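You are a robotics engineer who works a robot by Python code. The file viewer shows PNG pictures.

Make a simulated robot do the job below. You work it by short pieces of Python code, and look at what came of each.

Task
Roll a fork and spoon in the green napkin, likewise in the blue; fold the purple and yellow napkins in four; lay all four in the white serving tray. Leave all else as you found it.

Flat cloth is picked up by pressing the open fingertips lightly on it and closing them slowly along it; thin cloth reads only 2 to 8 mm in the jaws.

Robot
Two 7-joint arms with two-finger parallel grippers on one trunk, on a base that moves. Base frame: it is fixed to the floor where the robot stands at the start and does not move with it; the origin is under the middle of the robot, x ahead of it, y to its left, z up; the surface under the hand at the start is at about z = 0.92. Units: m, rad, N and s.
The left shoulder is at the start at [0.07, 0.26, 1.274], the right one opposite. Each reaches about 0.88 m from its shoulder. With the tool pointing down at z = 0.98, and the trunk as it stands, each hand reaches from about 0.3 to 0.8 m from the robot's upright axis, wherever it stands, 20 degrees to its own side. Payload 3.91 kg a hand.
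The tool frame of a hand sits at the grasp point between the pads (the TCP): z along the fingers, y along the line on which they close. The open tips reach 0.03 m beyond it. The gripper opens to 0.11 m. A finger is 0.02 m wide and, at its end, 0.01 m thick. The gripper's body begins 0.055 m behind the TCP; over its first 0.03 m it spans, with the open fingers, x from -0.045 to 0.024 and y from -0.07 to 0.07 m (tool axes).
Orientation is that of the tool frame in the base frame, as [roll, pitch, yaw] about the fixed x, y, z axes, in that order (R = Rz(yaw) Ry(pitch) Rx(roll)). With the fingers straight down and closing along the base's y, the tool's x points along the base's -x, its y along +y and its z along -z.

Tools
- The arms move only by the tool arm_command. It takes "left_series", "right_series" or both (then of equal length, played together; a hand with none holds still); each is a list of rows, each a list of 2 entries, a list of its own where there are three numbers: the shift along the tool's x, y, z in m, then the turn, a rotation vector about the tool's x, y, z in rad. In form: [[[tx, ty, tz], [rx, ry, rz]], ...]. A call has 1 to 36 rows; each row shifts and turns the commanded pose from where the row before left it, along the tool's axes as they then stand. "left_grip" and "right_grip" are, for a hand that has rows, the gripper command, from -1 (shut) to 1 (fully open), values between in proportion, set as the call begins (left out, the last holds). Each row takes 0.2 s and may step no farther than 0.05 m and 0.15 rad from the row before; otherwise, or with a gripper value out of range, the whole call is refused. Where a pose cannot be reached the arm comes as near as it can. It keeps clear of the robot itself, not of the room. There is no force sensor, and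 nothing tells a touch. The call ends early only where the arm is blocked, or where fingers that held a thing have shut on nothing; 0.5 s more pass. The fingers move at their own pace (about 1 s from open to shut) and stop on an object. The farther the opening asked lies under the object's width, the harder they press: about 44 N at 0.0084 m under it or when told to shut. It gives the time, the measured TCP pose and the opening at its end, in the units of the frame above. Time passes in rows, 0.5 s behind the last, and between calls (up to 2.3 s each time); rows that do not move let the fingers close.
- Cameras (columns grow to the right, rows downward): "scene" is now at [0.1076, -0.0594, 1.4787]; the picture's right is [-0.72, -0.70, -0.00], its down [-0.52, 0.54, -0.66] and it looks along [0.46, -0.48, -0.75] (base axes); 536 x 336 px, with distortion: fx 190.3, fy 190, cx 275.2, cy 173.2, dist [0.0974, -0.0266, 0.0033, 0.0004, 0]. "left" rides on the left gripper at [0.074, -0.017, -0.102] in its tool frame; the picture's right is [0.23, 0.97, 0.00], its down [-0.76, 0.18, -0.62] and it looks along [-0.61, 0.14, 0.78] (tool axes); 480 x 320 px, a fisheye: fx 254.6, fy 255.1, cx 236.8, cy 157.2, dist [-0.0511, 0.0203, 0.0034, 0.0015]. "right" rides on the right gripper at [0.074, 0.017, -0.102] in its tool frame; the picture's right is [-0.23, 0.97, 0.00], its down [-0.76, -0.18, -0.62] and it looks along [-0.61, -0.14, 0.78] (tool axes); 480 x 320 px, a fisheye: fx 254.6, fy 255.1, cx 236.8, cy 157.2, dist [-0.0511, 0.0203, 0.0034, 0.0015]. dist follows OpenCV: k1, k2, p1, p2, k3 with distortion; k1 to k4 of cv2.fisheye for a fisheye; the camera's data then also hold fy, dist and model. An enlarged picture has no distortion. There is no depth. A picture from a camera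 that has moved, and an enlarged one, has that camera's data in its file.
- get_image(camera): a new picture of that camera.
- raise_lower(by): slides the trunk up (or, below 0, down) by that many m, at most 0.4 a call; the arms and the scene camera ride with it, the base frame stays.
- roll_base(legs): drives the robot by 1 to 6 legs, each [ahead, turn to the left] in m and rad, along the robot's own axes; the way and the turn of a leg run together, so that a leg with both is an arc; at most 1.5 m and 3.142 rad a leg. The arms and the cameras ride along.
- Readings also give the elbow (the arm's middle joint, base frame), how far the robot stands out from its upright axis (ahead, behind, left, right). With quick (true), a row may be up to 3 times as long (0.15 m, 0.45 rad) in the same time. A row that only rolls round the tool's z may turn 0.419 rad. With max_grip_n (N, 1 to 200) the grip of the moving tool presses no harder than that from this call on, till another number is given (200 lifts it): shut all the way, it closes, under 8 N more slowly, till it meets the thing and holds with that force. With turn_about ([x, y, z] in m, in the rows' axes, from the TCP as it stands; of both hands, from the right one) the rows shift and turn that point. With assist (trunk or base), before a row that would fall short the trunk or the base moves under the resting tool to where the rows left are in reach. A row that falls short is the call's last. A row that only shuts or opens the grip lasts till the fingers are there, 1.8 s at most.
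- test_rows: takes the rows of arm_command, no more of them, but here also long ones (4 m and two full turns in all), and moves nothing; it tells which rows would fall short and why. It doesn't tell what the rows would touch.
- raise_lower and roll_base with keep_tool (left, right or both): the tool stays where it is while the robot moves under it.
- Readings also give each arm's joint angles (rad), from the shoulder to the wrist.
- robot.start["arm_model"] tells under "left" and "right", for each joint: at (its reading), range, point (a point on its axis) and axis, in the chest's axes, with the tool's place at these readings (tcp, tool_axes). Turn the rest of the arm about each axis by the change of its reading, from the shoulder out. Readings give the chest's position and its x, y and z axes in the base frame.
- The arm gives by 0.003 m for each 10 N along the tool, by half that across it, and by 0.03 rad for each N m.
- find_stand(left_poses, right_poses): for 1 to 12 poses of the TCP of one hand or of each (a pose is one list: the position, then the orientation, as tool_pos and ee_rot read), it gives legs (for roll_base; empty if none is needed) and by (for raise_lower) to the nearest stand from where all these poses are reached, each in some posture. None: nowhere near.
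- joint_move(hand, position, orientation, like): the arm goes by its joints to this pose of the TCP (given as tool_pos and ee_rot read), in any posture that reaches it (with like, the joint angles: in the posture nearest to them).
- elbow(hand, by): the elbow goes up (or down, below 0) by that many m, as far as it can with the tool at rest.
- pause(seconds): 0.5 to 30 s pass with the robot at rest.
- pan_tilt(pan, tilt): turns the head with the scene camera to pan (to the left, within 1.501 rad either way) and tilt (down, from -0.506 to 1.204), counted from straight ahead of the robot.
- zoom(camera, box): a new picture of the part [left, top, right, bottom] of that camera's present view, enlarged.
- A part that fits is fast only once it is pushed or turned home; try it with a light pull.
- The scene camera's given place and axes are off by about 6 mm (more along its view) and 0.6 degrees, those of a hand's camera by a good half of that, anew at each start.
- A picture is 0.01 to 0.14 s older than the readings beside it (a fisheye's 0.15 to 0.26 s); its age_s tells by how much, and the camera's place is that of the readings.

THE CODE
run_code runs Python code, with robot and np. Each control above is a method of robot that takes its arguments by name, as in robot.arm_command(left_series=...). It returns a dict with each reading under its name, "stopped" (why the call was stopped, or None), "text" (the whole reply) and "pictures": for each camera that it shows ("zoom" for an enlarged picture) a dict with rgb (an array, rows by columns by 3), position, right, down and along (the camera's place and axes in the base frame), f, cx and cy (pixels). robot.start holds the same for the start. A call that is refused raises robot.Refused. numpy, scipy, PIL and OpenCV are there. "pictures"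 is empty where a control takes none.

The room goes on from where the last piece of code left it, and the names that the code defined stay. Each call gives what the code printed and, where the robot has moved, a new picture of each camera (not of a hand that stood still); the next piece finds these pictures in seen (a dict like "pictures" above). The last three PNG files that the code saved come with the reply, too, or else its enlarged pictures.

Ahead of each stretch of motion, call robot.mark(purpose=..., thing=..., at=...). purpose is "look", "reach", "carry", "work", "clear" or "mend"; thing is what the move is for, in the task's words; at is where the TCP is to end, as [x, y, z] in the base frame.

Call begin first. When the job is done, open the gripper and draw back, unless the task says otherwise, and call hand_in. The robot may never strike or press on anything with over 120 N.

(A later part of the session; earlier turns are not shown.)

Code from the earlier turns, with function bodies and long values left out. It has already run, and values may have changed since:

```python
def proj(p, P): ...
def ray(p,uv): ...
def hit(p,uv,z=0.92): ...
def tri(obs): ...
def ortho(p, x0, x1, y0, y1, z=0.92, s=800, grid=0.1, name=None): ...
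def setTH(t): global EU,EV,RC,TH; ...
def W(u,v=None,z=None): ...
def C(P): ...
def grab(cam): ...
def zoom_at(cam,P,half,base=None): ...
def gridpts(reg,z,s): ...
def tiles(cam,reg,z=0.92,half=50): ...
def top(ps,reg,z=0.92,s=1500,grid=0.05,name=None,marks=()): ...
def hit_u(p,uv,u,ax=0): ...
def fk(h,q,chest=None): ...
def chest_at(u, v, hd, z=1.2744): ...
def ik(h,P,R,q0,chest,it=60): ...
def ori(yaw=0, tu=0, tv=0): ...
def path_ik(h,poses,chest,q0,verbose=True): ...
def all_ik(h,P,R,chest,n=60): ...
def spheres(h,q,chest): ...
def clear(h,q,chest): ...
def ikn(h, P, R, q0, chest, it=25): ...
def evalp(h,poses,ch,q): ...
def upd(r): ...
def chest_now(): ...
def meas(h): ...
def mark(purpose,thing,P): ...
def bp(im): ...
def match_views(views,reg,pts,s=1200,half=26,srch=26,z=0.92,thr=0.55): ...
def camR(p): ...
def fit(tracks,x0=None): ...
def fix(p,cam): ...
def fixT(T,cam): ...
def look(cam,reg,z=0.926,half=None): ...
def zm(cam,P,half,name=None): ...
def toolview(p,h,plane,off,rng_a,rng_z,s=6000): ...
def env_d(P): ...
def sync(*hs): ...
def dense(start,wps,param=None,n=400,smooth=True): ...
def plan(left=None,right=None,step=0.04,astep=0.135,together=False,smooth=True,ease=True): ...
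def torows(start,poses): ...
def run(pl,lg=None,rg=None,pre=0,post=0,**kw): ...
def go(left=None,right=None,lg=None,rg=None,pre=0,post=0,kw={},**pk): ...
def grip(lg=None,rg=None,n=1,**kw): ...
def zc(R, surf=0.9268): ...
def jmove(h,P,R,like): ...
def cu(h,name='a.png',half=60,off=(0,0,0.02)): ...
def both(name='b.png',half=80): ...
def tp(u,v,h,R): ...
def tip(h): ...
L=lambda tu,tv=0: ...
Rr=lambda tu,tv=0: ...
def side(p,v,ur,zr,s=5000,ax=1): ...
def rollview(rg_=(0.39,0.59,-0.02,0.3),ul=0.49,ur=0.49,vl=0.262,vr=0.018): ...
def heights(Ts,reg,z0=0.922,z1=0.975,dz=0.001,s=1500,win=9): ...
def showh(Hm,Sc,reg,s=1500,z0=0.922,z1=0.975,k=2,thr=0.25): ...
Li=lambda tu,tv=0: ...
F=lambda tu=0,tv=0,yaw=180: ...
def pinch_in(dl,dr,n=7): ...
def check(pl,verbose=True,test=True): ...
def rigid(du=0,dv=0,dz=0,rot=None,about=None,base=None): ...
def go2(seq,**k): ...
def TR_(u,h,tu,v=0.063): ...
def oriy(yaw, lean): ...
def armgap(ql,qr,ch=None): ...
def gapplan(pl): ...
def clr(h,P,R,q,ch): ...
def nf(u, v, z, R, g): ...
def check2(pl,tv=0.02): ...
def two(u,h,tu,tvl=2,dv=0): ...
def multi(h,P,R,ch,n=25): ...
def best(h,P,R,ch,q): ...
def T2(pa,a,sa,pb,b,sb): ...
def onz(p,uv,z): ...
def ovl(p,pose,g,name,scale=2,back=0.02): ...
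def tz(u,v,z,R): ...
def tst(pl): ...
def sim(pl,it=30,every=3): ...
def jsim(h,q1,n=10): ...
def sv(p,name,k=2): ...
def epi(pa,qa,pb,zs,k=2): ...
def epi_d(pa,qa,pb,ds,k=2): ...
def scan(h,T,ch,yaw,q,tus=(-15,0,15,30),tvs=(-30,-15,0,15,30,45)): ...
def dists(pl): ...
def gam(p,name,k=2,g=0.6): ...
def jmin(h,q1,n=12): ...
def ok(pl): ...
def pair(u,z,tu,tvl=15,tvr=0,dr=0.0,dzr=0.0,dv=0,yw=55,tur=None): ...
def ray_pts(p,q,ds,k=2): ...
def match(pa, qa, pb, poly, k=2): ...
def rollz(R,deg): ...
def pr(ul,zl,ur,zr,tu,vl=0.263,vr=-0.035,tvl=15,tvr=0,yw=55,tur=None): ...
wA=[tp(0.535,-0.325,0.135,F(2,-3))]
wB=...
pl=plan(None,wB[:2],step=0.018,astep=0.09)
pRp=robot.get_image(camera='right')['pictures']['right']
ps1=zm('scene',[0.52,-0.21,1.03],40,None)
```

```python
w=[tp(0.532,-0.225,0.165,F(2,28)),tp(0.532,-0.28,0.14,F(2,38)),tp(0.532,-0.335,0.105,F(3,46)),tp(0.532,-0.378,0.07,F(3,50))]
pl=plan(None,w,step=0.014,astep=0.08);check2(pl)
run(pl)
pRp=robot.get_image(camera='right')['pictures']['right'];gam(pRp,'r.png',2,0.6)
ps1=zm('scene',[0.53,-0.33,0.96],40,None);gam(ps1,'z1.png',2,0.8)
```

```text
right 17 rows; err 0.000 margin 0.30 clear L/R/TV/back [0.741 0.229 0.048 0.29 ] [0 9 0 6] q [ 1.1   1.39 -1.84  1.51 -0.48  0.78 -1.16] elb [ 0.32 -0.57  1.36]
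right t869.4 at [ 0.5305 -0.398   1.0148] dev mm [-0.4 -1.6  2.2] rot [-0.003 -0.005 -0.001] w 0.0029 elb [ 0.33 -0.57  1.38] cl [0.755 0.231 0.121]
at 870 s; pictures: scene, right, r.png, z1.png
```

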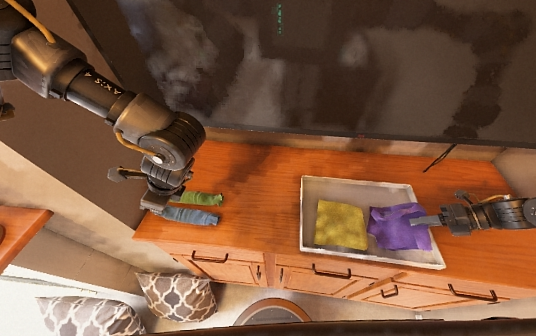

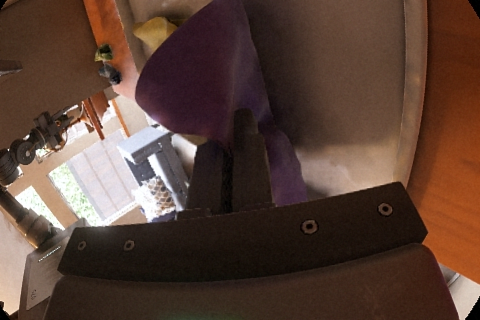

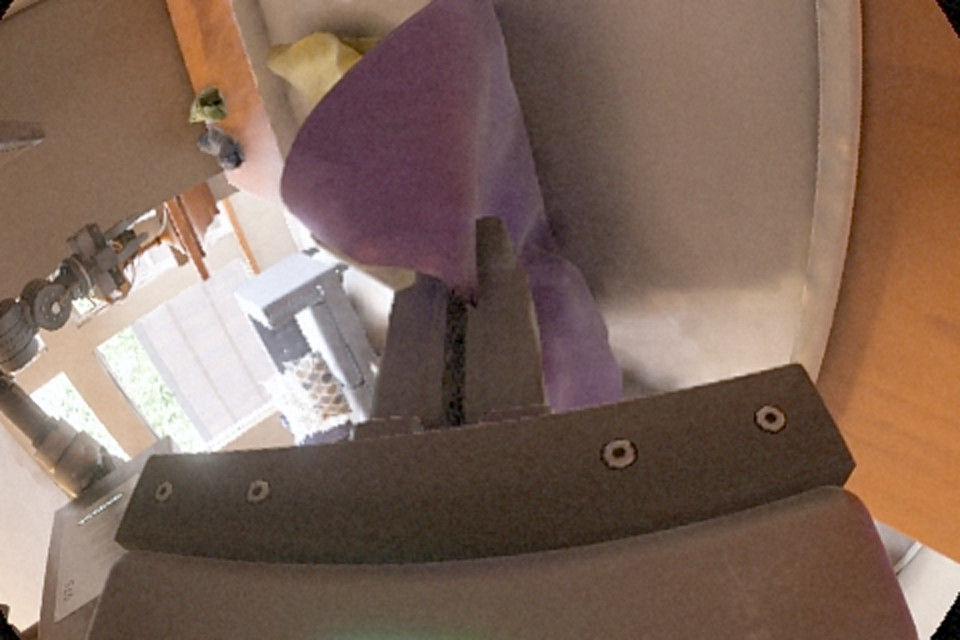

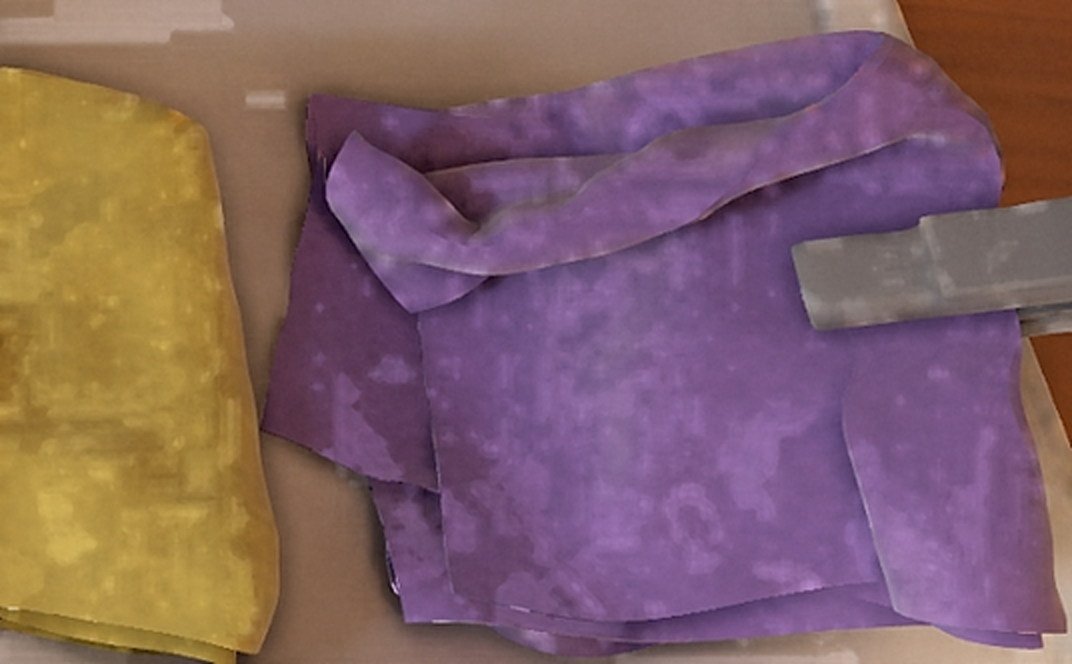

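```python
wr=[tp(0.533,-0.335,0.14,F(2,30)),tz(0.535,-0.29,1.15,F(2,18,170)),tz(0.542,-0.21,1.26,ori(150,2,13)),tz(0.55,-0.165,1.345,ori(130,2,10))]
wl=[tz(0.46,0.28,1.14,ori(280,4,22)),tz(0.48,0.15,1.16,ori(292,8,-3)),tz(0.48,0.05,1.19,oriy(302,32)),tz(0.462,-0.035,1.21,oriy(310,62))]
pl=plan(wl,wr,step=0.03,astep=0.11)
tst(pl);sim(pl,every=3);gapplan(pl);dists(pl)
```

```text
19 every row is in reach
l 0 0.000 0.19 [ 1.99  0.18 -2.38  2.24 -1.27 -0.    1.75] elb [0.45 0.39 1.55] wr [0.45 0.27 1.31] [0.09 1.05 0.15]
l 3 0.000 0.28 [ 2.05  0.06 -2.26  2.23 -1.18  0.07  2.  ] elb [0.45 0.34 1.57] wr [0.45 0.21 1.34] [0.13 0.99 0.15]
l 6 0.000 0.32 [ 2.04  0.11 -2.11  2.2  -1.06  0.06  2.13] elb [0.44 0.36 1.57] wr [0.45 0.18 1.36] [0.12 0.98 0.14]
l 9 0.000 0.30 [ 1.99  0.16 -1.98  2.21 -0.96 -0.07  2.28] elb [0.45 0.38 1.56] wr [0.44 0.16 1.37] [0.1  0.95 0.14]
l 12 0.000 0.24 [ 1.9   0.2  -1.87  2.27 -0.85 -0.29  2.4 ] elb [0.45 0.39 1.53] wr [0.42 0.15 1.37] [0.09 0.91 0.15]
l 15 0.000 0.15 [ 1.8   0.14 -1.86  2.36 -0.77 -0.72  2.47] elb [0.47 0.37 1.49] wr [0.38 0.13 1.35] [0.1  0.87 0.13]
l 18 0.000 0.11 [ 1.65  0.06 -1.89  2.4  -0.62 -1.15  2.36] elb [0.48 0.34 1.44] wr [0.34 0.11 1.31] [0.13 0.84 0.12]
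r 0 0.000 0.70 [ 1.17  1.41 -1.87  1.57 -0.53  0.7  -1.15] elb [ 0.32 -0.58  1.37] wr [ 0.52 -0.53  1.15] [0.75 0.23 0.11]
r 3 0.000 0.57 [ 1.23  1.45 -1.59  1.89 -0.9   0.31 -0.97] elb [ 0.31 -0.58  1.39] wr [ 0.53 -0.46  1.24] [0.75 0.23 0.07]
r 6 0.000 0.32 [ 1.57  1.39 -1.68  2.1  -1.14  0.17 -0.58] elb [ 0.34 -0.57  1.41] wr [ 0.53 -0.39  1.31] [0.75 0.23 0.05]
r 9 0.000 0.27 [ 2.03  1.23 -2.01  2.23 -1.19  0.21 -0.14] elb [ 0.38 -0.54  1.47] wr [ 0.53 -0.33  1.38] [0.75 0.25 0.05]
r 12 0.000 0.25 [ 2.22  1.05 -2.07  2.27 -1.17  0.31  0.25] elb [ 0.41 -0.51  1.53] wr [ 0.53 -0.28  1.44] [0.73 0.28 0.05]
r 15 0.000 0.29 [ 2.37  0.88 -2.07  2.23 -1.16  0.45  0.61] elb [ 0.42 -0.47  1.59] wr [ 0.54 -0.24  1.5 ] [0.7  0.32 0.06]
r 18 0.000 0.31 [ 2.47  0.76 -2.07  2.14 -1.16  0.59  0.85] elb [ 0.41 -0.43  1.64] wr [ 0.54 -0.2   1.56] [0.67 0.36 0.07]
arm gap min 0.213 at row 15, end 0.216
[0.762 0.72  0.678 0.637 0.596 0.555 0.515 0.476 0.436 0.401 0.366 0.331
 0.298 0.27  0.247 0.229 0.216 0.208 0.207]
at 870 s; pictures: scene
```

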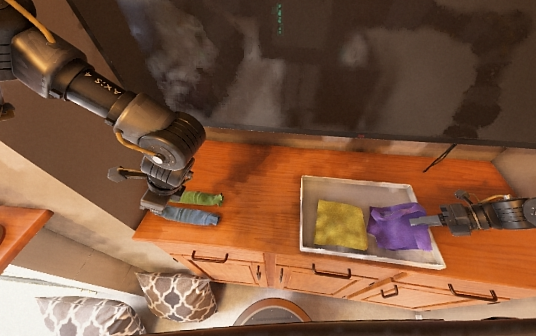

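```python
wl[-1]=tz(0.468,-0.045,1.205,oriy(306,62))
pl=plan(wl,wr,step=0.03,astep=0.11);check2(pl)
mark('mend','purple napkin',pl['left'][-1][0])
run(pl,lg=0.02)
upd(robot.pause(seconds=3))
ps=zm('scene',[0.52,-0.13,1.22],42,None);gam(ps,'z1.png',2,0.8)
pL=zm('left',[0.52,-0.12,1.19],90,None);gam(pL,'l.png',2,0.7)
```

```text
left 19 rows; err 0.000 margin 0.16 clear L/R/TV/back [0.083 0.831 0.124 0.366] [ 0 18 17 17] q [ 1.48  0.16 -1.77  2.35 -0.54 -1.04  2.03] elb [0.47 0.38 1.38]
right 19 rows; err 0.000 margin 0.18 clear L/R/TV/back [0.67  0.228 0.049 0.289] [18  3  6  3] q [ 2.44  0.77 -2.02  2.13 -1.2   0.59  0.85] elb [ 0.42 -0.43  1.63]
left t874.6 at [ 0.4543 -0.0252  1.2167] dev mm [-1.3  2.7  0.4] rot [ 0.    -0.003  0.003] w 0.0218 elb [0.47 0.38 1.37] cl [0.096 0.834 0.129]
right t874.6 at [ 0.5487 -0.1693  1.3708] dev mm [-0.5 -0.2  2.2] rot [-0.001 -0.001 -0.   ] w 0.0029 elb [ 0.42 -0.43  1.63] cl [0.67  0.356 0.071]
at 878 s; pictures: scene, right, left, z1.png, l.png
```

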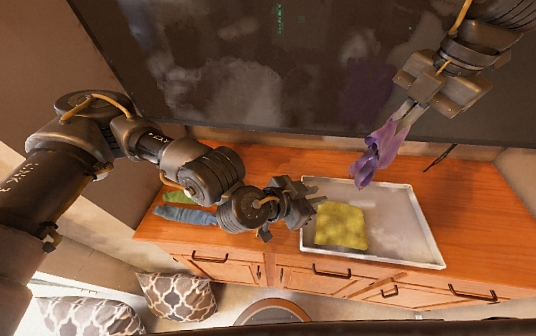

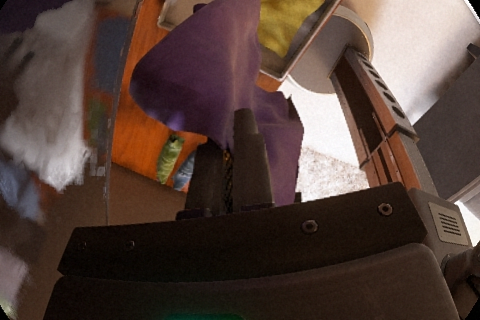

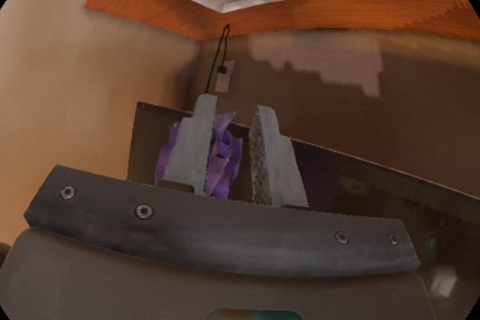

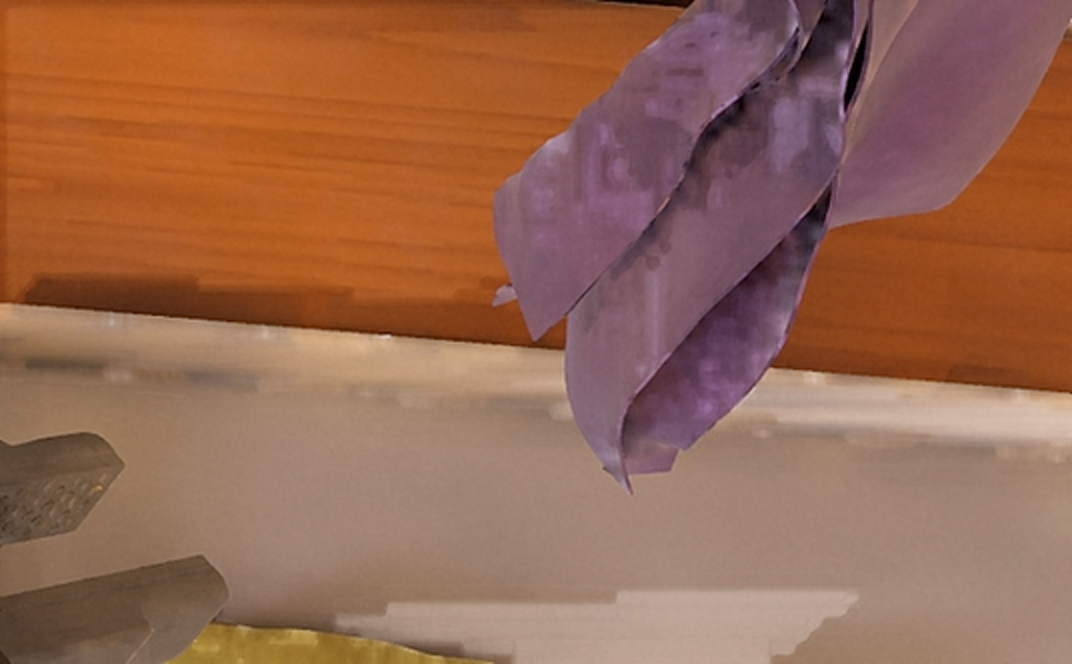

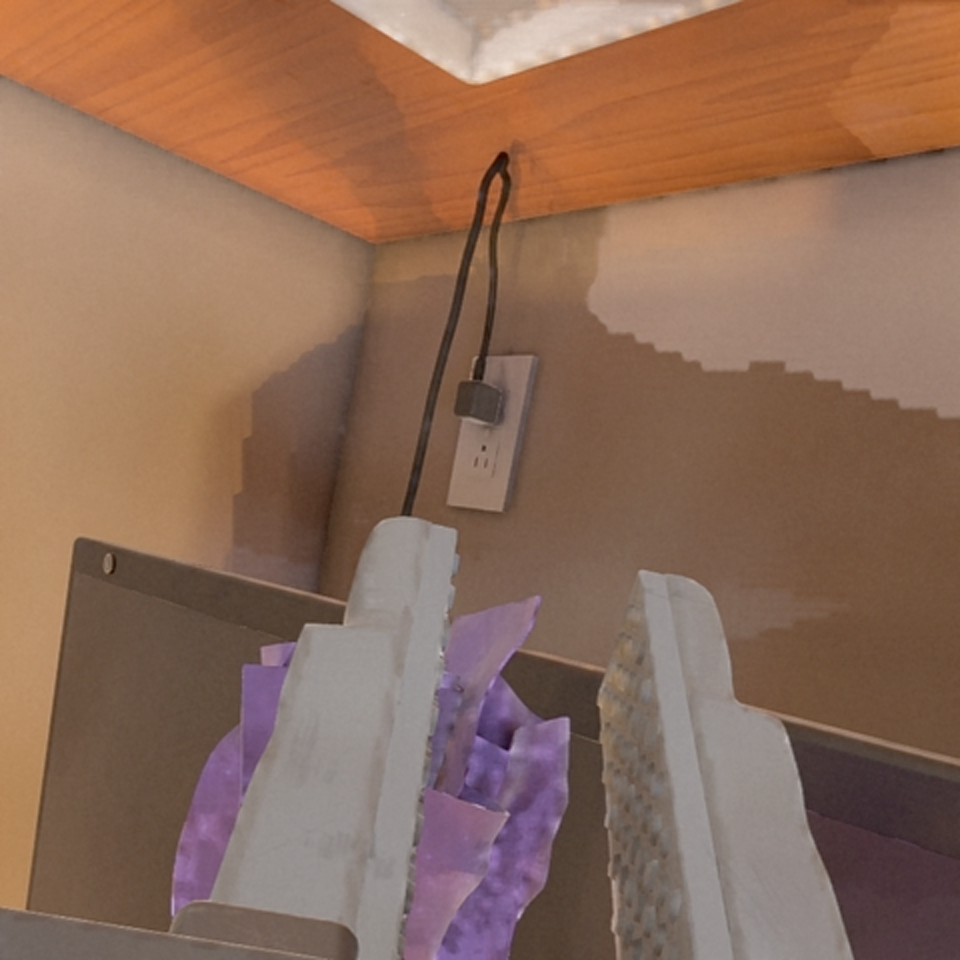

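```python
pL=zm('left',[0.55,-0.15,1.20],50,None);gam(pL,'l.png',2,0.6)
pL0=zm('left',[0.52,-0.12,1.19],90,None)
X=T2(ps,(493,303),0.5,pL0,(540,597),0.5)
T1=T2(ps,(535,340),0.5,pL0,(508,812),0.5)
for q in [(493,303),(535,340),(632,493),(685,450),(670,471),(495,195)]:
    print(q);epi_d(ps,q,pL0,[0.48,0.51,0.54,0.57,0.60])
```

```text
[ 0.5428 -0.1254  1.1998] [array([0.7, 1. ]), array([0.9, 0.6])]
[ 0.5132 -0.1083  1.2405] [array([-23.8, -25.1]), array([-27.9, -13.8])]
(493, 303)
   [ 0.498 -0.103  1.256] [392. 863.]
   [ 0.516 -0.112  1.233] [458. 748.]
   [ 0.534 -0.121  1.211] [517. 646.]
   [ 0.552 -0.129  1.189] [569. 556.]
   [ 0.57  -0.138  1.167] [615. 476.]
(535, 340)
   [ 0.491 -0.11   1.254] [346. 843.]
   [ 0.509 -0.12   1.231] [413. 727.]
   [ 0.527 -0.129  1.209] [472. 626.]
   [ 0.545 -0.138  1.187] [523. 537.]
   [ 0.563 -0.147  1.164] [570. 457.]
(632, 493)
   [ 0.467 -0.128  1.243] [199. 761.]
   [ 0.483 -0.138  1.22 ] [268. 643.]
   [ 0.5   -0.148  1.197] [329. 539.]
   [ 0.516 -0.159  1.174] [383. 447.]
   [ 0.532 -0.169  1.151] [432. 365.]
(685, 450)
   [ 0.472 -0.135  1.25 ] [201. 789.]
   [ 0.489 -0.146  1.228] [267. 676.]
   [ 0.506 -0.157  1.205] [326. 577.]
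   [ 0.522 -0.168  1.183] [377. 489.]
   [ 0.539 -0.179  1.16 ] [423. 411.]
(670, 471)
   [ 0.47  -0.133  1.247] [195. 777.]
   [ 0.486 -0.144  1.225] [262. 662.]
   [ 0.502 -0.155  1.202] [322. 561.]
   [ 0.519 -0.165  1.179] [374. 471.]
   [ 0.535 -0.176  1.156] [421. 392.]
(495, 195)
   [ 0.513 -0.101  1.268] [446. 923.]
   [ 0.532 -0.11   1.247] [509. 813.]
   [ 0.551 -0.119  1.225] [564. 716.]
   [ 0.57  -0.128  1.204] [613. 630.]
   [ 0.589 -0.136  1.183] [657. 554.]
at 879 s; pictures: l.png
```

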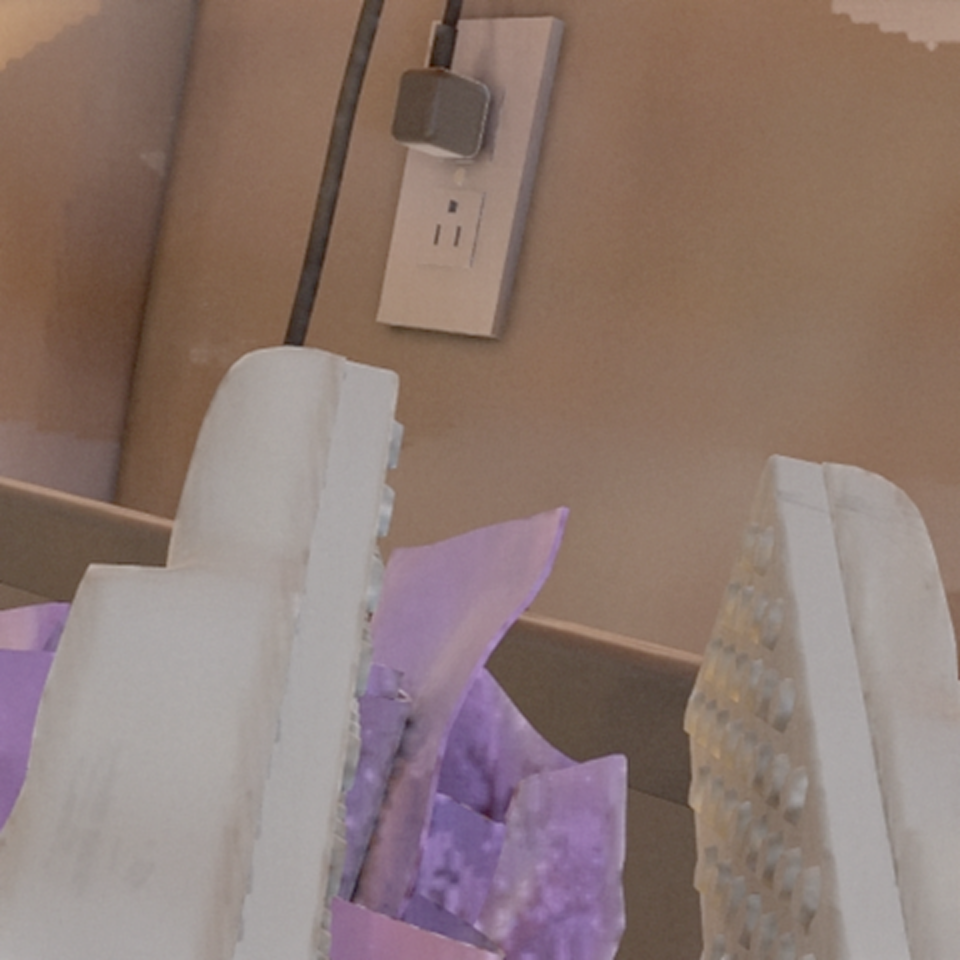

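```python
Rg=oriy(277,75)
Pg=(X-Rg@np.array([0.008,0.002,0.008]),Rg);Tg=Pg[0]+0.024*Rg[:,2];print(Tg,np.round(Rg[:,1],2))
pl=plan([tz(0.51,-0.062,1.212,oriy(290,70)),tz(*(Tg-0.05*Rg[:,2]),Rg)],None,step=0.02,astep=0.11);check2(pl)
mark('mend','purple napkin',Pg[0])
run(pl)
ps=zm('scene',X,30,None);ovl(ps,Pg,0.021,'z1.png')
pL=zm('left',X,65,None);ovl(pL,Pg,0.021,'l.png')
```

```text
[ 0.5429984  -0.14301878  1.20343159] [ 0.99  0.12 -0.  ]
left 7 rows; err 0.000 margin 0.19 clear L/R/TV/back [0.042 0.797 0.078 0.32 ] [3 6 6 6] q [ 1.24  0.26 -1.54  1.84 -0.29 -0.07  1.25] elb [0.44 0.41 1.29]
left t881.1 at [ 0.5336 -0.0699  1.223 ] dev mm [-0.7  2.1  0.4] rot [-0.007  0.001  0.004] w 0.0218 elb [0.44 0.41 1.29] cl [0.063 0.8   0.079]
at 882 s; pictures: scene, left, z1.png, l.png
```

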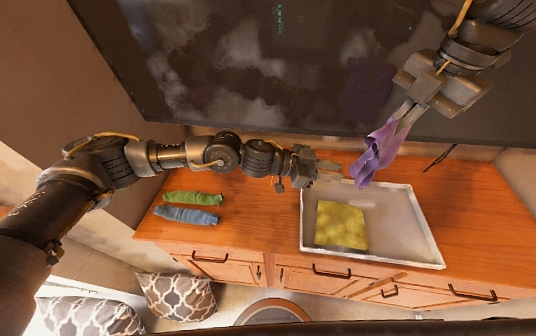

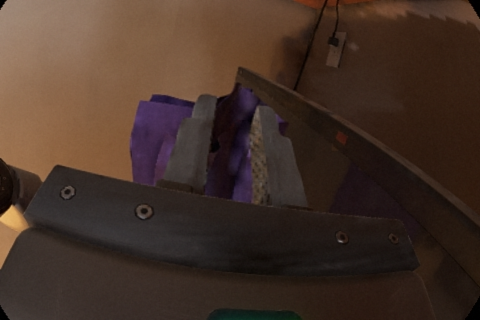

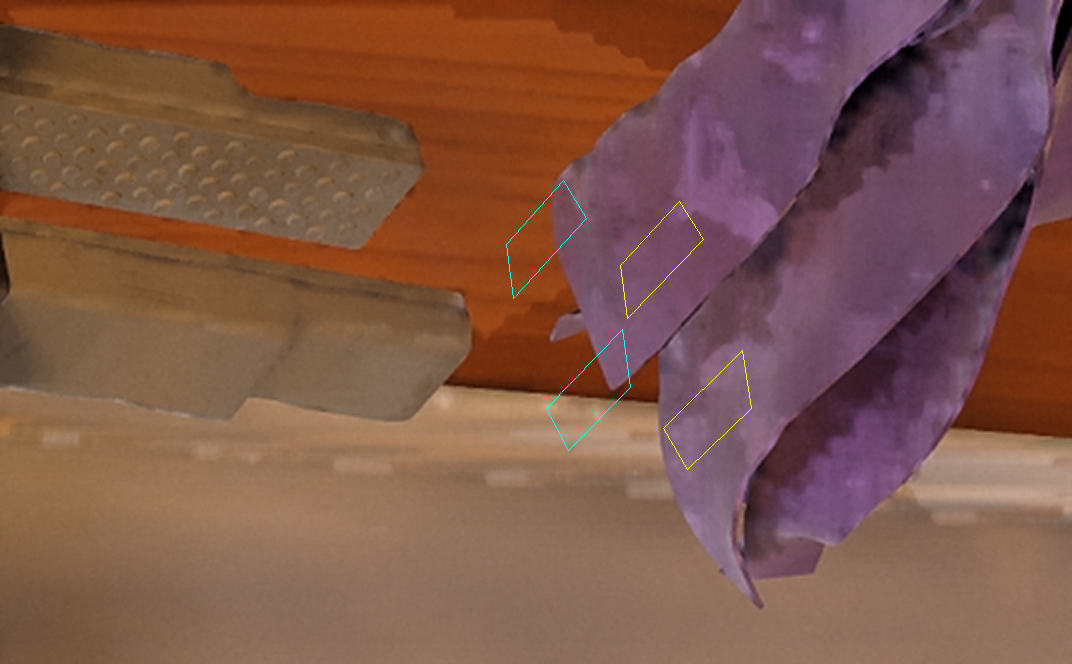

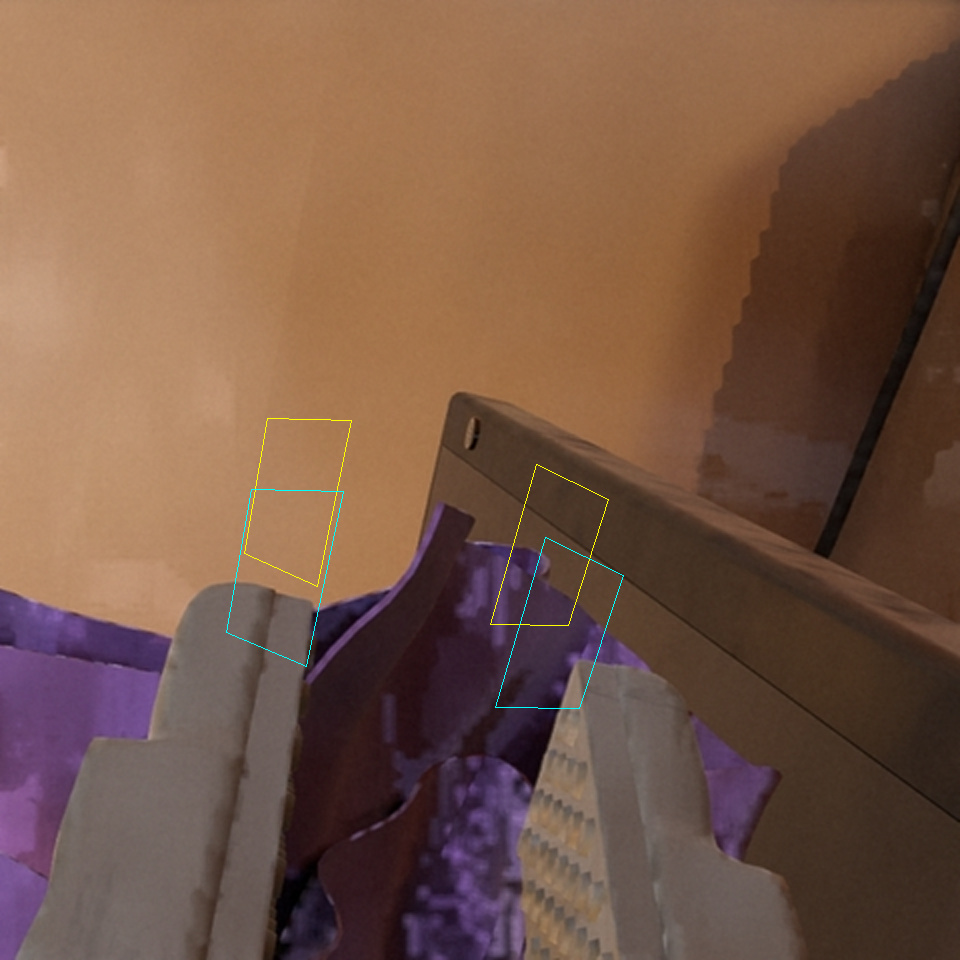

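```python
X=T2(ps,(551,340),0.5,pL,(440,505),0.5)
Rg=rollz(oriy(280,75),20);print(np.round(Rg[:,1],2))
Pg=(X-Rg@np.array([0.0085,0.001,0.0065]),Rg);Tg=Pg[0]+0.024*Rg[:,2];print(Tg)
ovl(pL,Pg,0.021,'l0.png',1)
pl=plan([tz(*(Tg-0.03*Rg[:,2]),Rg),Pg],None,step=0.012,astep=0.11);check2(pl)
run(pl)
pL=zm('left',X,65,None);gam(pL,'l.png',2,0.6)
ps=zm('scene',X,30,'z1.png')
```

```text
[ 0.5414 -0.1247  1.1993] [array([0.7, 4.1]), array([4.1, 4.7])]
[0.94 0.08 0.33]
[ 0.54085022 -0.14395433  1.20213391]
left 7 rows; err 0.000 margin 0.53 clear L/R/TV/back [0.068 0.748 0.08  0.322] [0 6 0 0] q [ 1.22  0.13 -1.59  1.76 -0.22 -0.17  0.89] elb [0.45 0.36 1.28]
left t885.8 at [ 0.5359 -0.1197  1.2088] dev mm [-0.9  1.4  0.5] rot [-0.003 -0.002  0.004] w 0.0218 elb [0.46 0.37 1.29] cl [0.111 0.749 0.087]
at 886 s; pictures: scene, left, l0.png, l.png, z1.png
```

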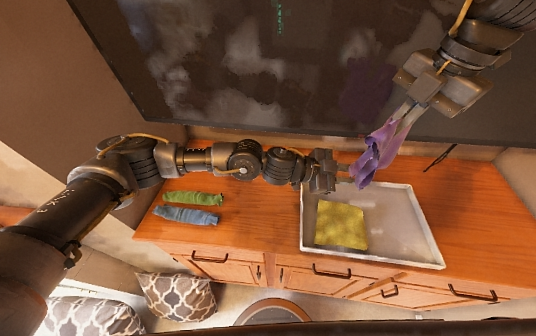

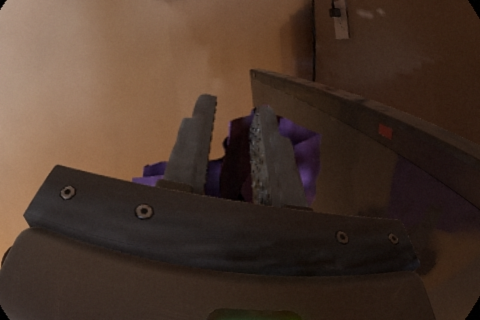

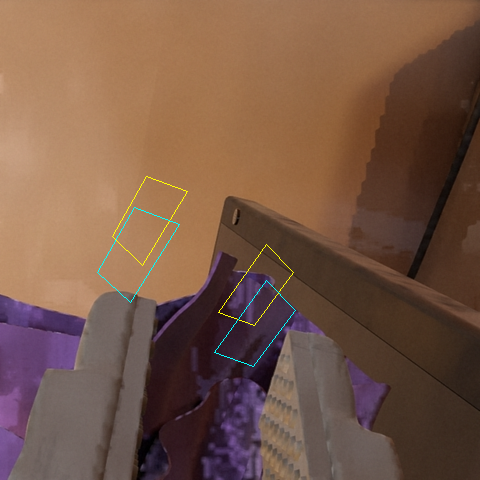

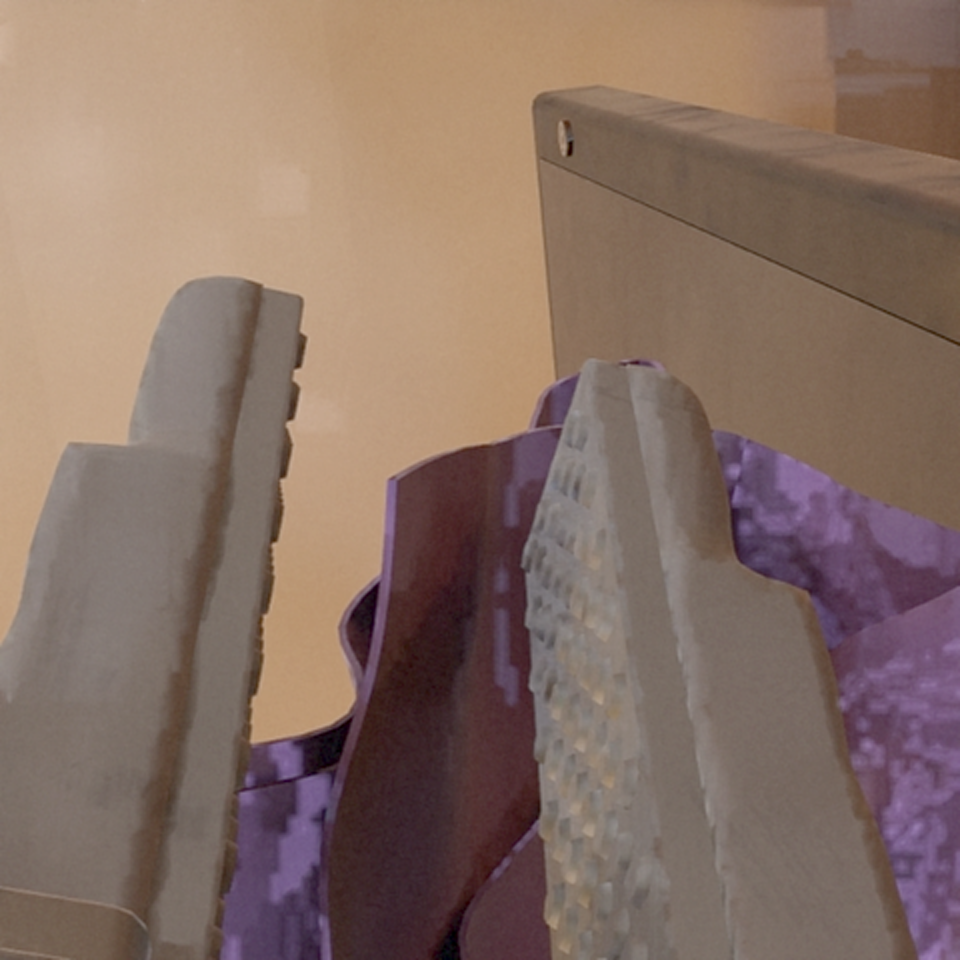

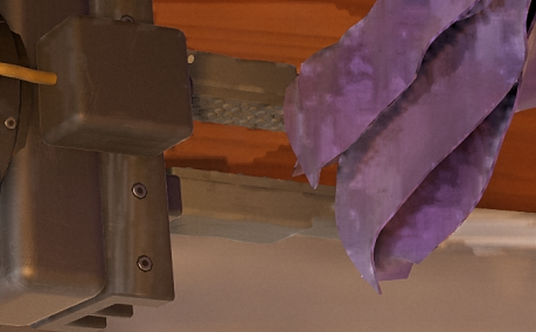

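```python
grip(lg=0.0,n=1,max_grip_n=20)
pL=zm('left',X,65,None);gam(pL,'l.png',1,0.6)
ps=zm('scene',X,30,'z1.png')
print(np.linalg.norm(tip('left')-tip('right')))
wl=[tz(0.535,-0.04,1.245,oriy(275,56)),tz(0.52,0.09,1.33,oriy(270,22))]
wr=[tz(0.545,-0.13,1.305,ori(112,4,20)),tz(0.525,-0.025,1.265,ori(92,4,40))]
pl=plan(wl,wr,step=0.025,astep=0.11,together=True)
tst(pl);sim(pl,every=4);gapplan(pl);dists(pl)
```

```text
left t889.8 at [ 0.5366 -0.1196  1.2085] dev mm [-0.2  1.5  0.2] rot [-0.001 -0.001  0.004] w 0.0016 elb [0.46 0.37 1.29] cl [0.111 0.75  0.085]
0.14660588813547434
12 every row is in reach
l 0 0.000 0.55 [ 1.24  0.15 -1.57  1.79 -0.28 -0.17  0.96] elb [0.46 0.37 1.29] wr [0.51 0.07 1.27] [0.1  0.76 0.08]
l 4 0.000 0.59 [ 1.52  0.29 -1.53  1.92 -0.62 -0.02  1.52] elb [0.46 0.43 1.4 ] wr [0.52 0.13 1.36] [0.05 0.84 0.08]
l 8 0.000 0.58 [ 1.95  0.32 -1.7   1.94 -0.78  0.3   1.7 ] elb [0.43 0.43 1.55] wr [0.52 0.16 1.47] [0.04 0.92 0.08]
l 11 0.000 0.60 [ 2.19  0.29 -1.82  1.9  -0.86  0.54  1.68] elb [0.4  0.42 1.62] wr [0.52 0.17 1.53] [0.06 0.95 0.08]
r 0 0.000 0.31 [ 2.46  0.77 -2.06  2.15 -1.15  0.58  0.89] elb [ 0.42 -0.43  1.63] wr [ 0.54 -0.2   1.55] [0.67 0.36 0.07]
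r 4 0.000 0.27 [ 2.3   0.86 -1.95  2.24 -1.05  0.41  1.25] elb [ 0.43 -0.45  1.59] wr [ 0.53 -0.2   1.51] [0.66 0.34 0.07]
r 8 0.000 0.21 [ 2.07  0.89 -1.82  2.3  -0.89  0.24  1.53] elb [ 0.46 -0.46  1.53] wr [ 0.52 -0.19  1.46] [0.63 0.33 0.08]
r 11 0.000 0.17 [ 1.92  0.85 -1.75  2.34 -0.78  0.06  1.7 ] elb [ 0.48 -0.45  1.5 ] wr [ 0.51 -0.16  1.43] [0.59 0.34 0.09]
arm gap min 0.121 at row 5, end 0.135
[0.138 0.127 0.118 0.112 0.109 0.109 0.11  0.112 0.116 0.121 0.128 0.132]
at 890 s; pictures: scene, left, l.png, z1.png
```

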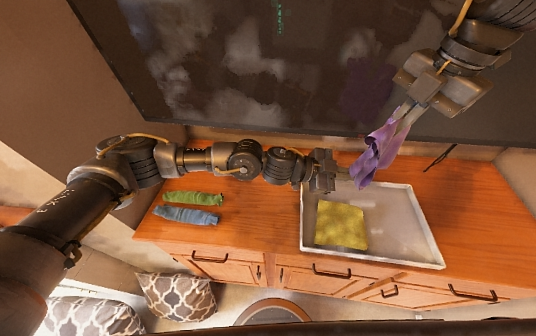

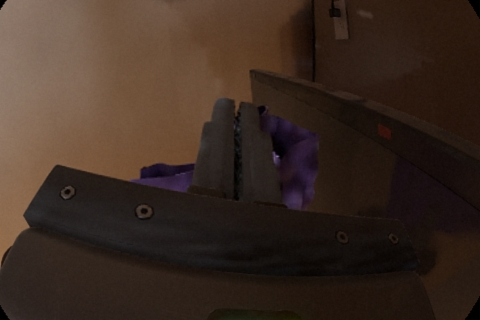

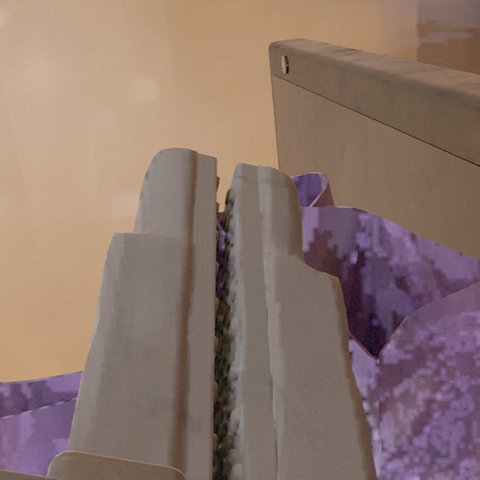

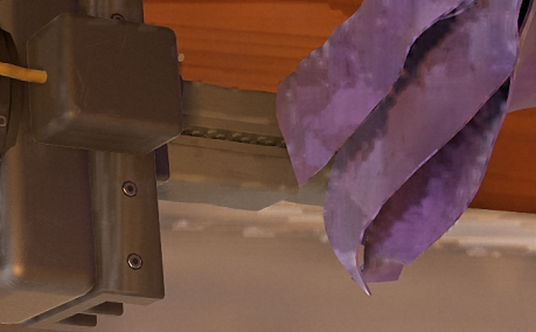

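```python
wl=[tz(0.535,-0.04,1.25,oriy(275,56)),tz(0.52,0.105,1.35,oriy(270,20))]
wr=[tz(0.545,-0.13,1.31,ori(112,4,20)),tz(0.525,-0.005,1.28,ori(92,4,40))]
pl=plan(wl,wr,step=0.025,astep=0.11,together=True);check2(pl);gapplan(pl);dists(pl)
mark('mend','purple napkin',pl['left'][-1][0])
run(pl)
grip(rg=0.035,n=1)
pl=plan([tz(0.505,0.14,1.415,L(0,0))],[tz(0.505,-0.03,1.21,oriy(90,52)),tz(0.49,-0.005,1.15,oriy(88,63))],step=0.025,astep=0.11);check2(pl)
run(pl,rg=0.018)
upd(robot.pause(seconds=5))
ps=zm('scene',[0.505,0.135,1.14],50,None);gam(ps,'z1.png',2,0.8)
pR=zm('right',[0.505,0.135,1.10],110,None);gam(pR,'r.png',2,0.7)
pL=zm('left',[0.505,0.135,1.15],75,None);gam(pL,'l.png',2,0.8)
```

```text
left 13 rows; err 0.000 margin 0.44 clear L/R/TV/back [0.038 0.759 0.076 0.318] [8 0 5 5] q [ 2.17  0.31 -1.72  1.87 -1.02  0.58  1.62] elb [0.4  0.42 1.62]
right 13 rows; err 0.000 margin 0.19 clear L/R/TV/back [0.57  0.332 0.071 0.313] [12  6  2  2] q [ 2.    0.78 -1.81  2.32 -0.73  0.07  1.76] elb [ 0.49 -0.43  1.53]
arm gap min 0.121 at row 5, end 0.129
[0.138 0.127 0.118 0.112 0.109 0.109 0.11  0.112 0.114 0.118 0.122 0.127
 0.13 ]
left t893.3 at [0.5191 0.1149 1.3718] dev mm [-0.9  1.7 -0.8] rot [-0.004  0.001  0.001] w 0.0018 elb [0.41 0.43 1.6 ] cl [0.05  0.965 0.085]
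right t893.3 at [ 0.523  -0.0209  1.3006] dev mm [-0.5 -0.4  2.3] rot [ 0.004 -0.002 -0.002] w 0.0029 elb [ 0.48 -0.42  1.54] cl [0.57  0.365 0.086]
right t894.1 at [ 0.5234 -0.0208  1.3   ] dev mm [-0.  -0.4  1.7] rot [-0.005 -0.002 -0.002] w 0.0349 elb [ 0.48 -0.42  1.54] cl [0.571 0.367 0.087]
left 8 rows; err 0.000 margin 0.35 clear L/R/TV/back [0.059 0.951 0.085 0.327] [0 7 0 0] q [ 2.53  0.1  -1.98  1.74 -1.09  0.9   1.5 ] elb [0.33 0.33 1.72]
right 8 rows; err 0.000 margin 0.15 clear L/R/TV/back [0.577 0.298 0.087 0.329] [0 5 0 0] q [ 1.32  1.   -1.83  2.3  -0.2  -0.09  1.15] elb [ 0.45 -0.49  1.35]
left t896.4 at [0.5041 0.1427 1.4382] dev mm [-0.9  2.7 -0.8] rot [-0.005  0.004  0.002] w 0.0018 elb [0.34 0.35 1.71] cl [0.144 0.953 0.1  ]
right t896.4 at [ 0.4898 -0.0272  1.1624] dev mm [ 0.5 -0.8  1.5] rot [-0.002 -0.006  0.   ] w 0.0169 elb [ 0.46 -0.48  1.36] cl [0.582 0.307 0.118]
at 901 s; pictures: scene, right, left, z1.png, r.png, l.png
```

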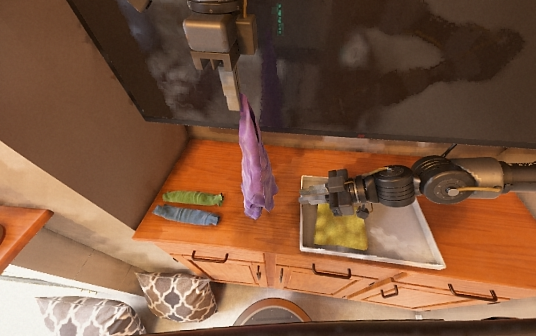

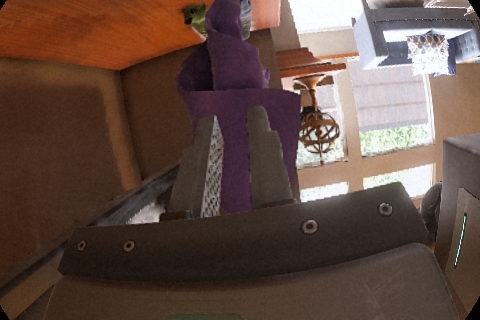

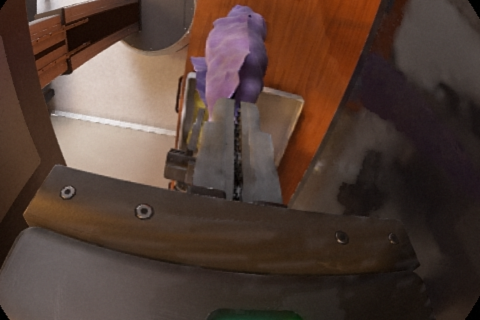

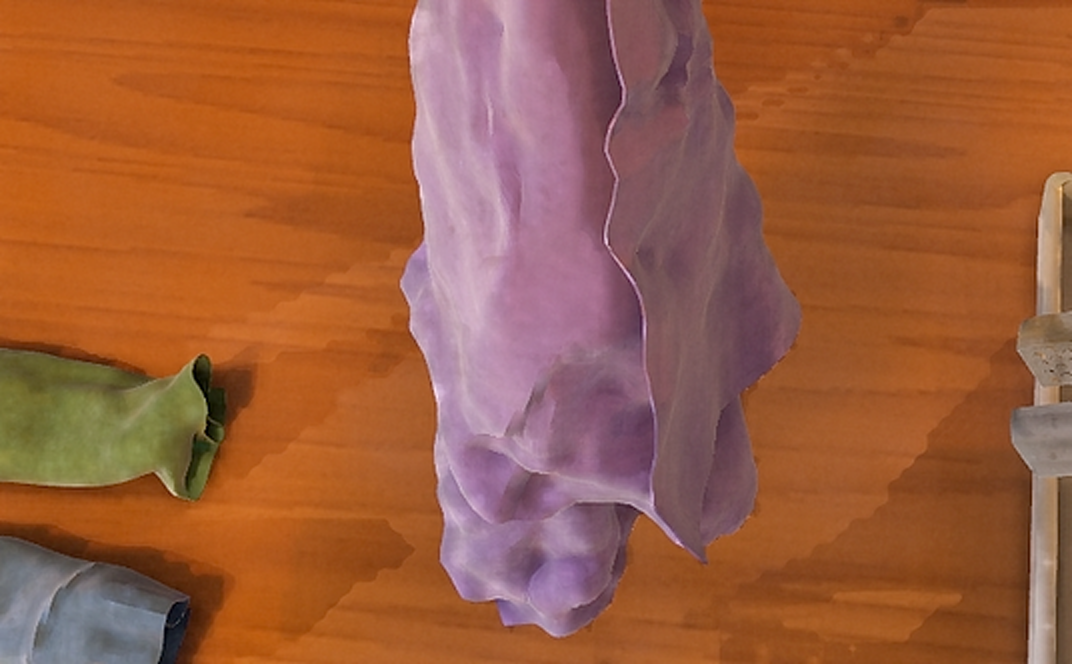

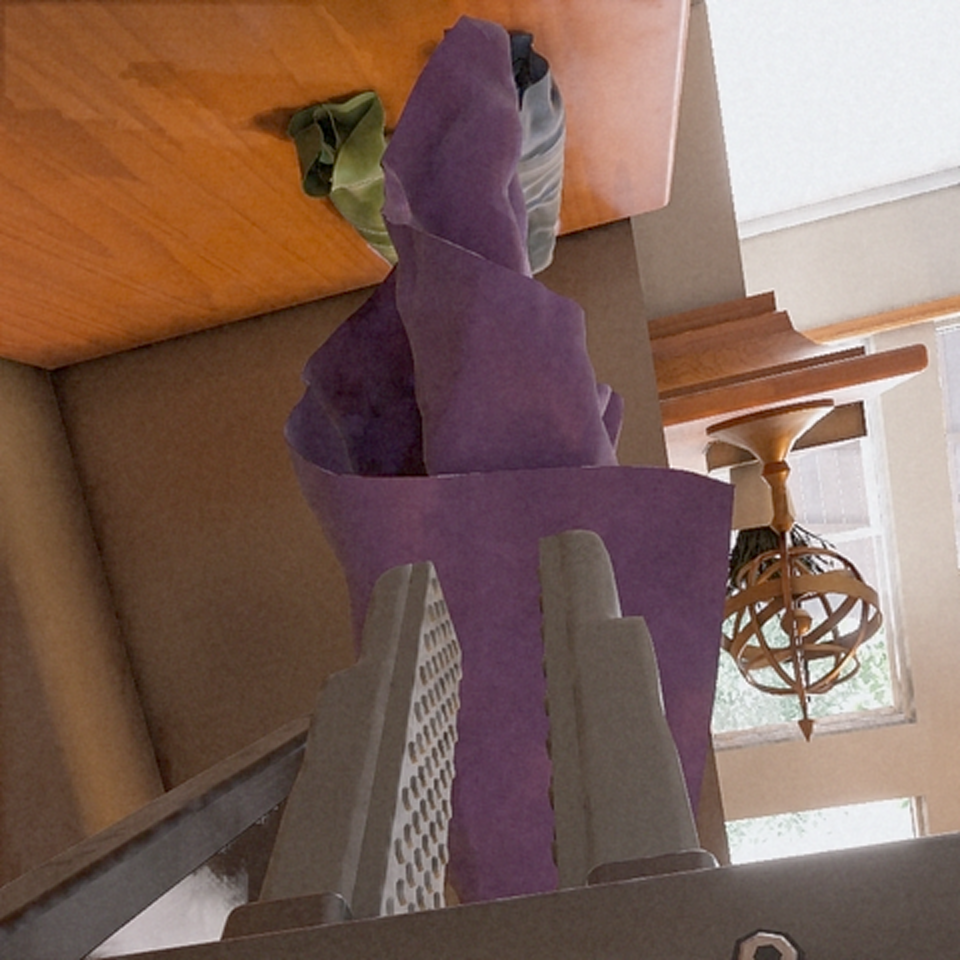

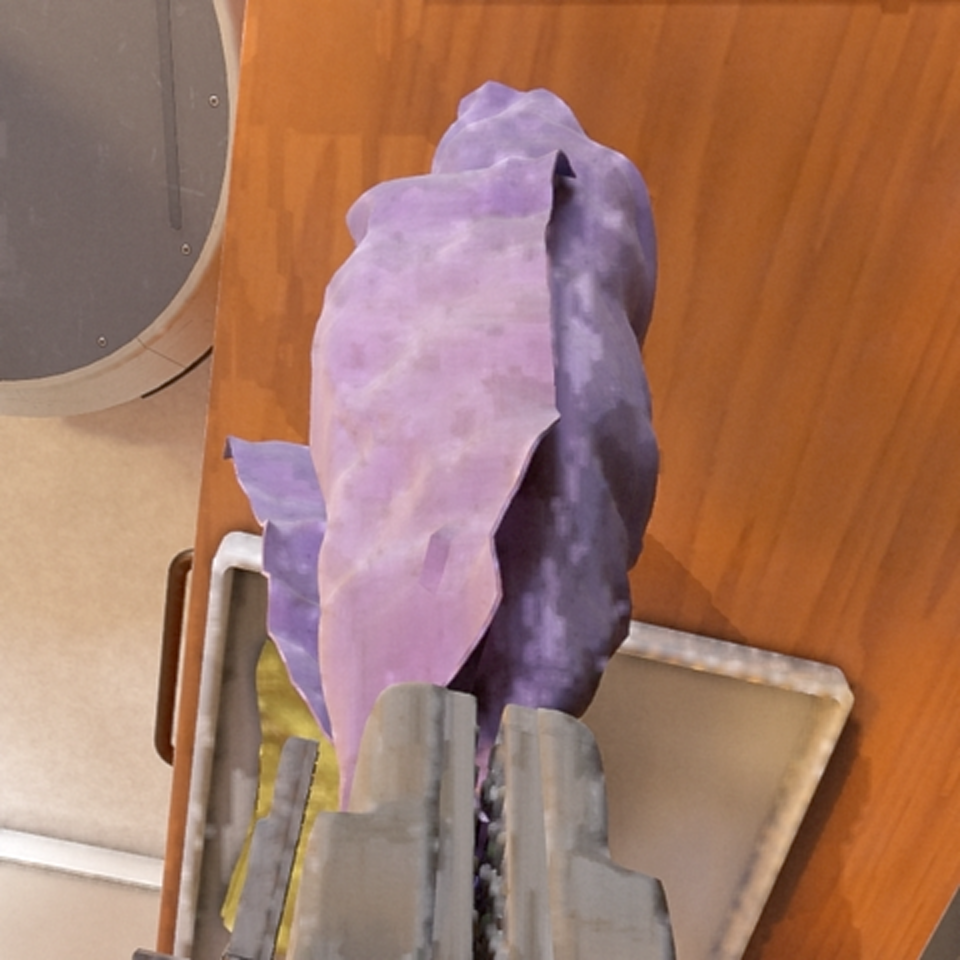

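```python
X=T2(ps,(705,563),0.5,pR,(733,487),0.5)
X2=T2(pL,(228,455),0.5,pR,(733,487),0.5)
bR=[(733,487),(680,471),(620,465),(500,472),(400,477),(330,473)]
for q in [(712,543),(740,528),(755,490),(745,420)]: match(ps,q,pR,bR)
eR=[(733,487),(727,560),(720,650),(712,740),(700,800)]
for q in [(680,540),(652,500),(648,380),(640,295)]: match(ps,q,pR,eR)
pt=zm('scene',[0.505,0.13,1.35],50,None);gam(pt,'z2.png',2,0.8)
```

```text
[0.4402 0.0774 1.1393] [array([0. , 0.9]), array([-0.8,  0.6])]
[0.4413 0.0802 1.1388] [array([-3.2, -0.2]), array([-3.8,  0.2])]
(712, 543) -> [0.4491 0.0768 1.1343] err 0.5 [693. 475.]
(740, 528) -> [0.4554 0.0702 1.132 ] err 0.5 [667. 470.]
(755, 490) -> [0.4691 0.0678 1.1283] err 0.5 [609. 465.]
(745, 420) -> [0.4924 0.0733 1.1246] err 0.1 [516. 471.]
(680, 540) -> [0.4415 0.0837 1.1491] err 0.6 [729. 528.]
(652, 500) -> [0.4439 0.0907 1.1641] err 0.3 [725. 585.]
(648, 380) -> [0.4532 0.0914 1.2053] err 0.4 [713. 734.]
(640, 295) -> [0.4624 0.0938 1.227 ] err 12.2 [691. 808.]
at 901 s; pictures: z2.png
```

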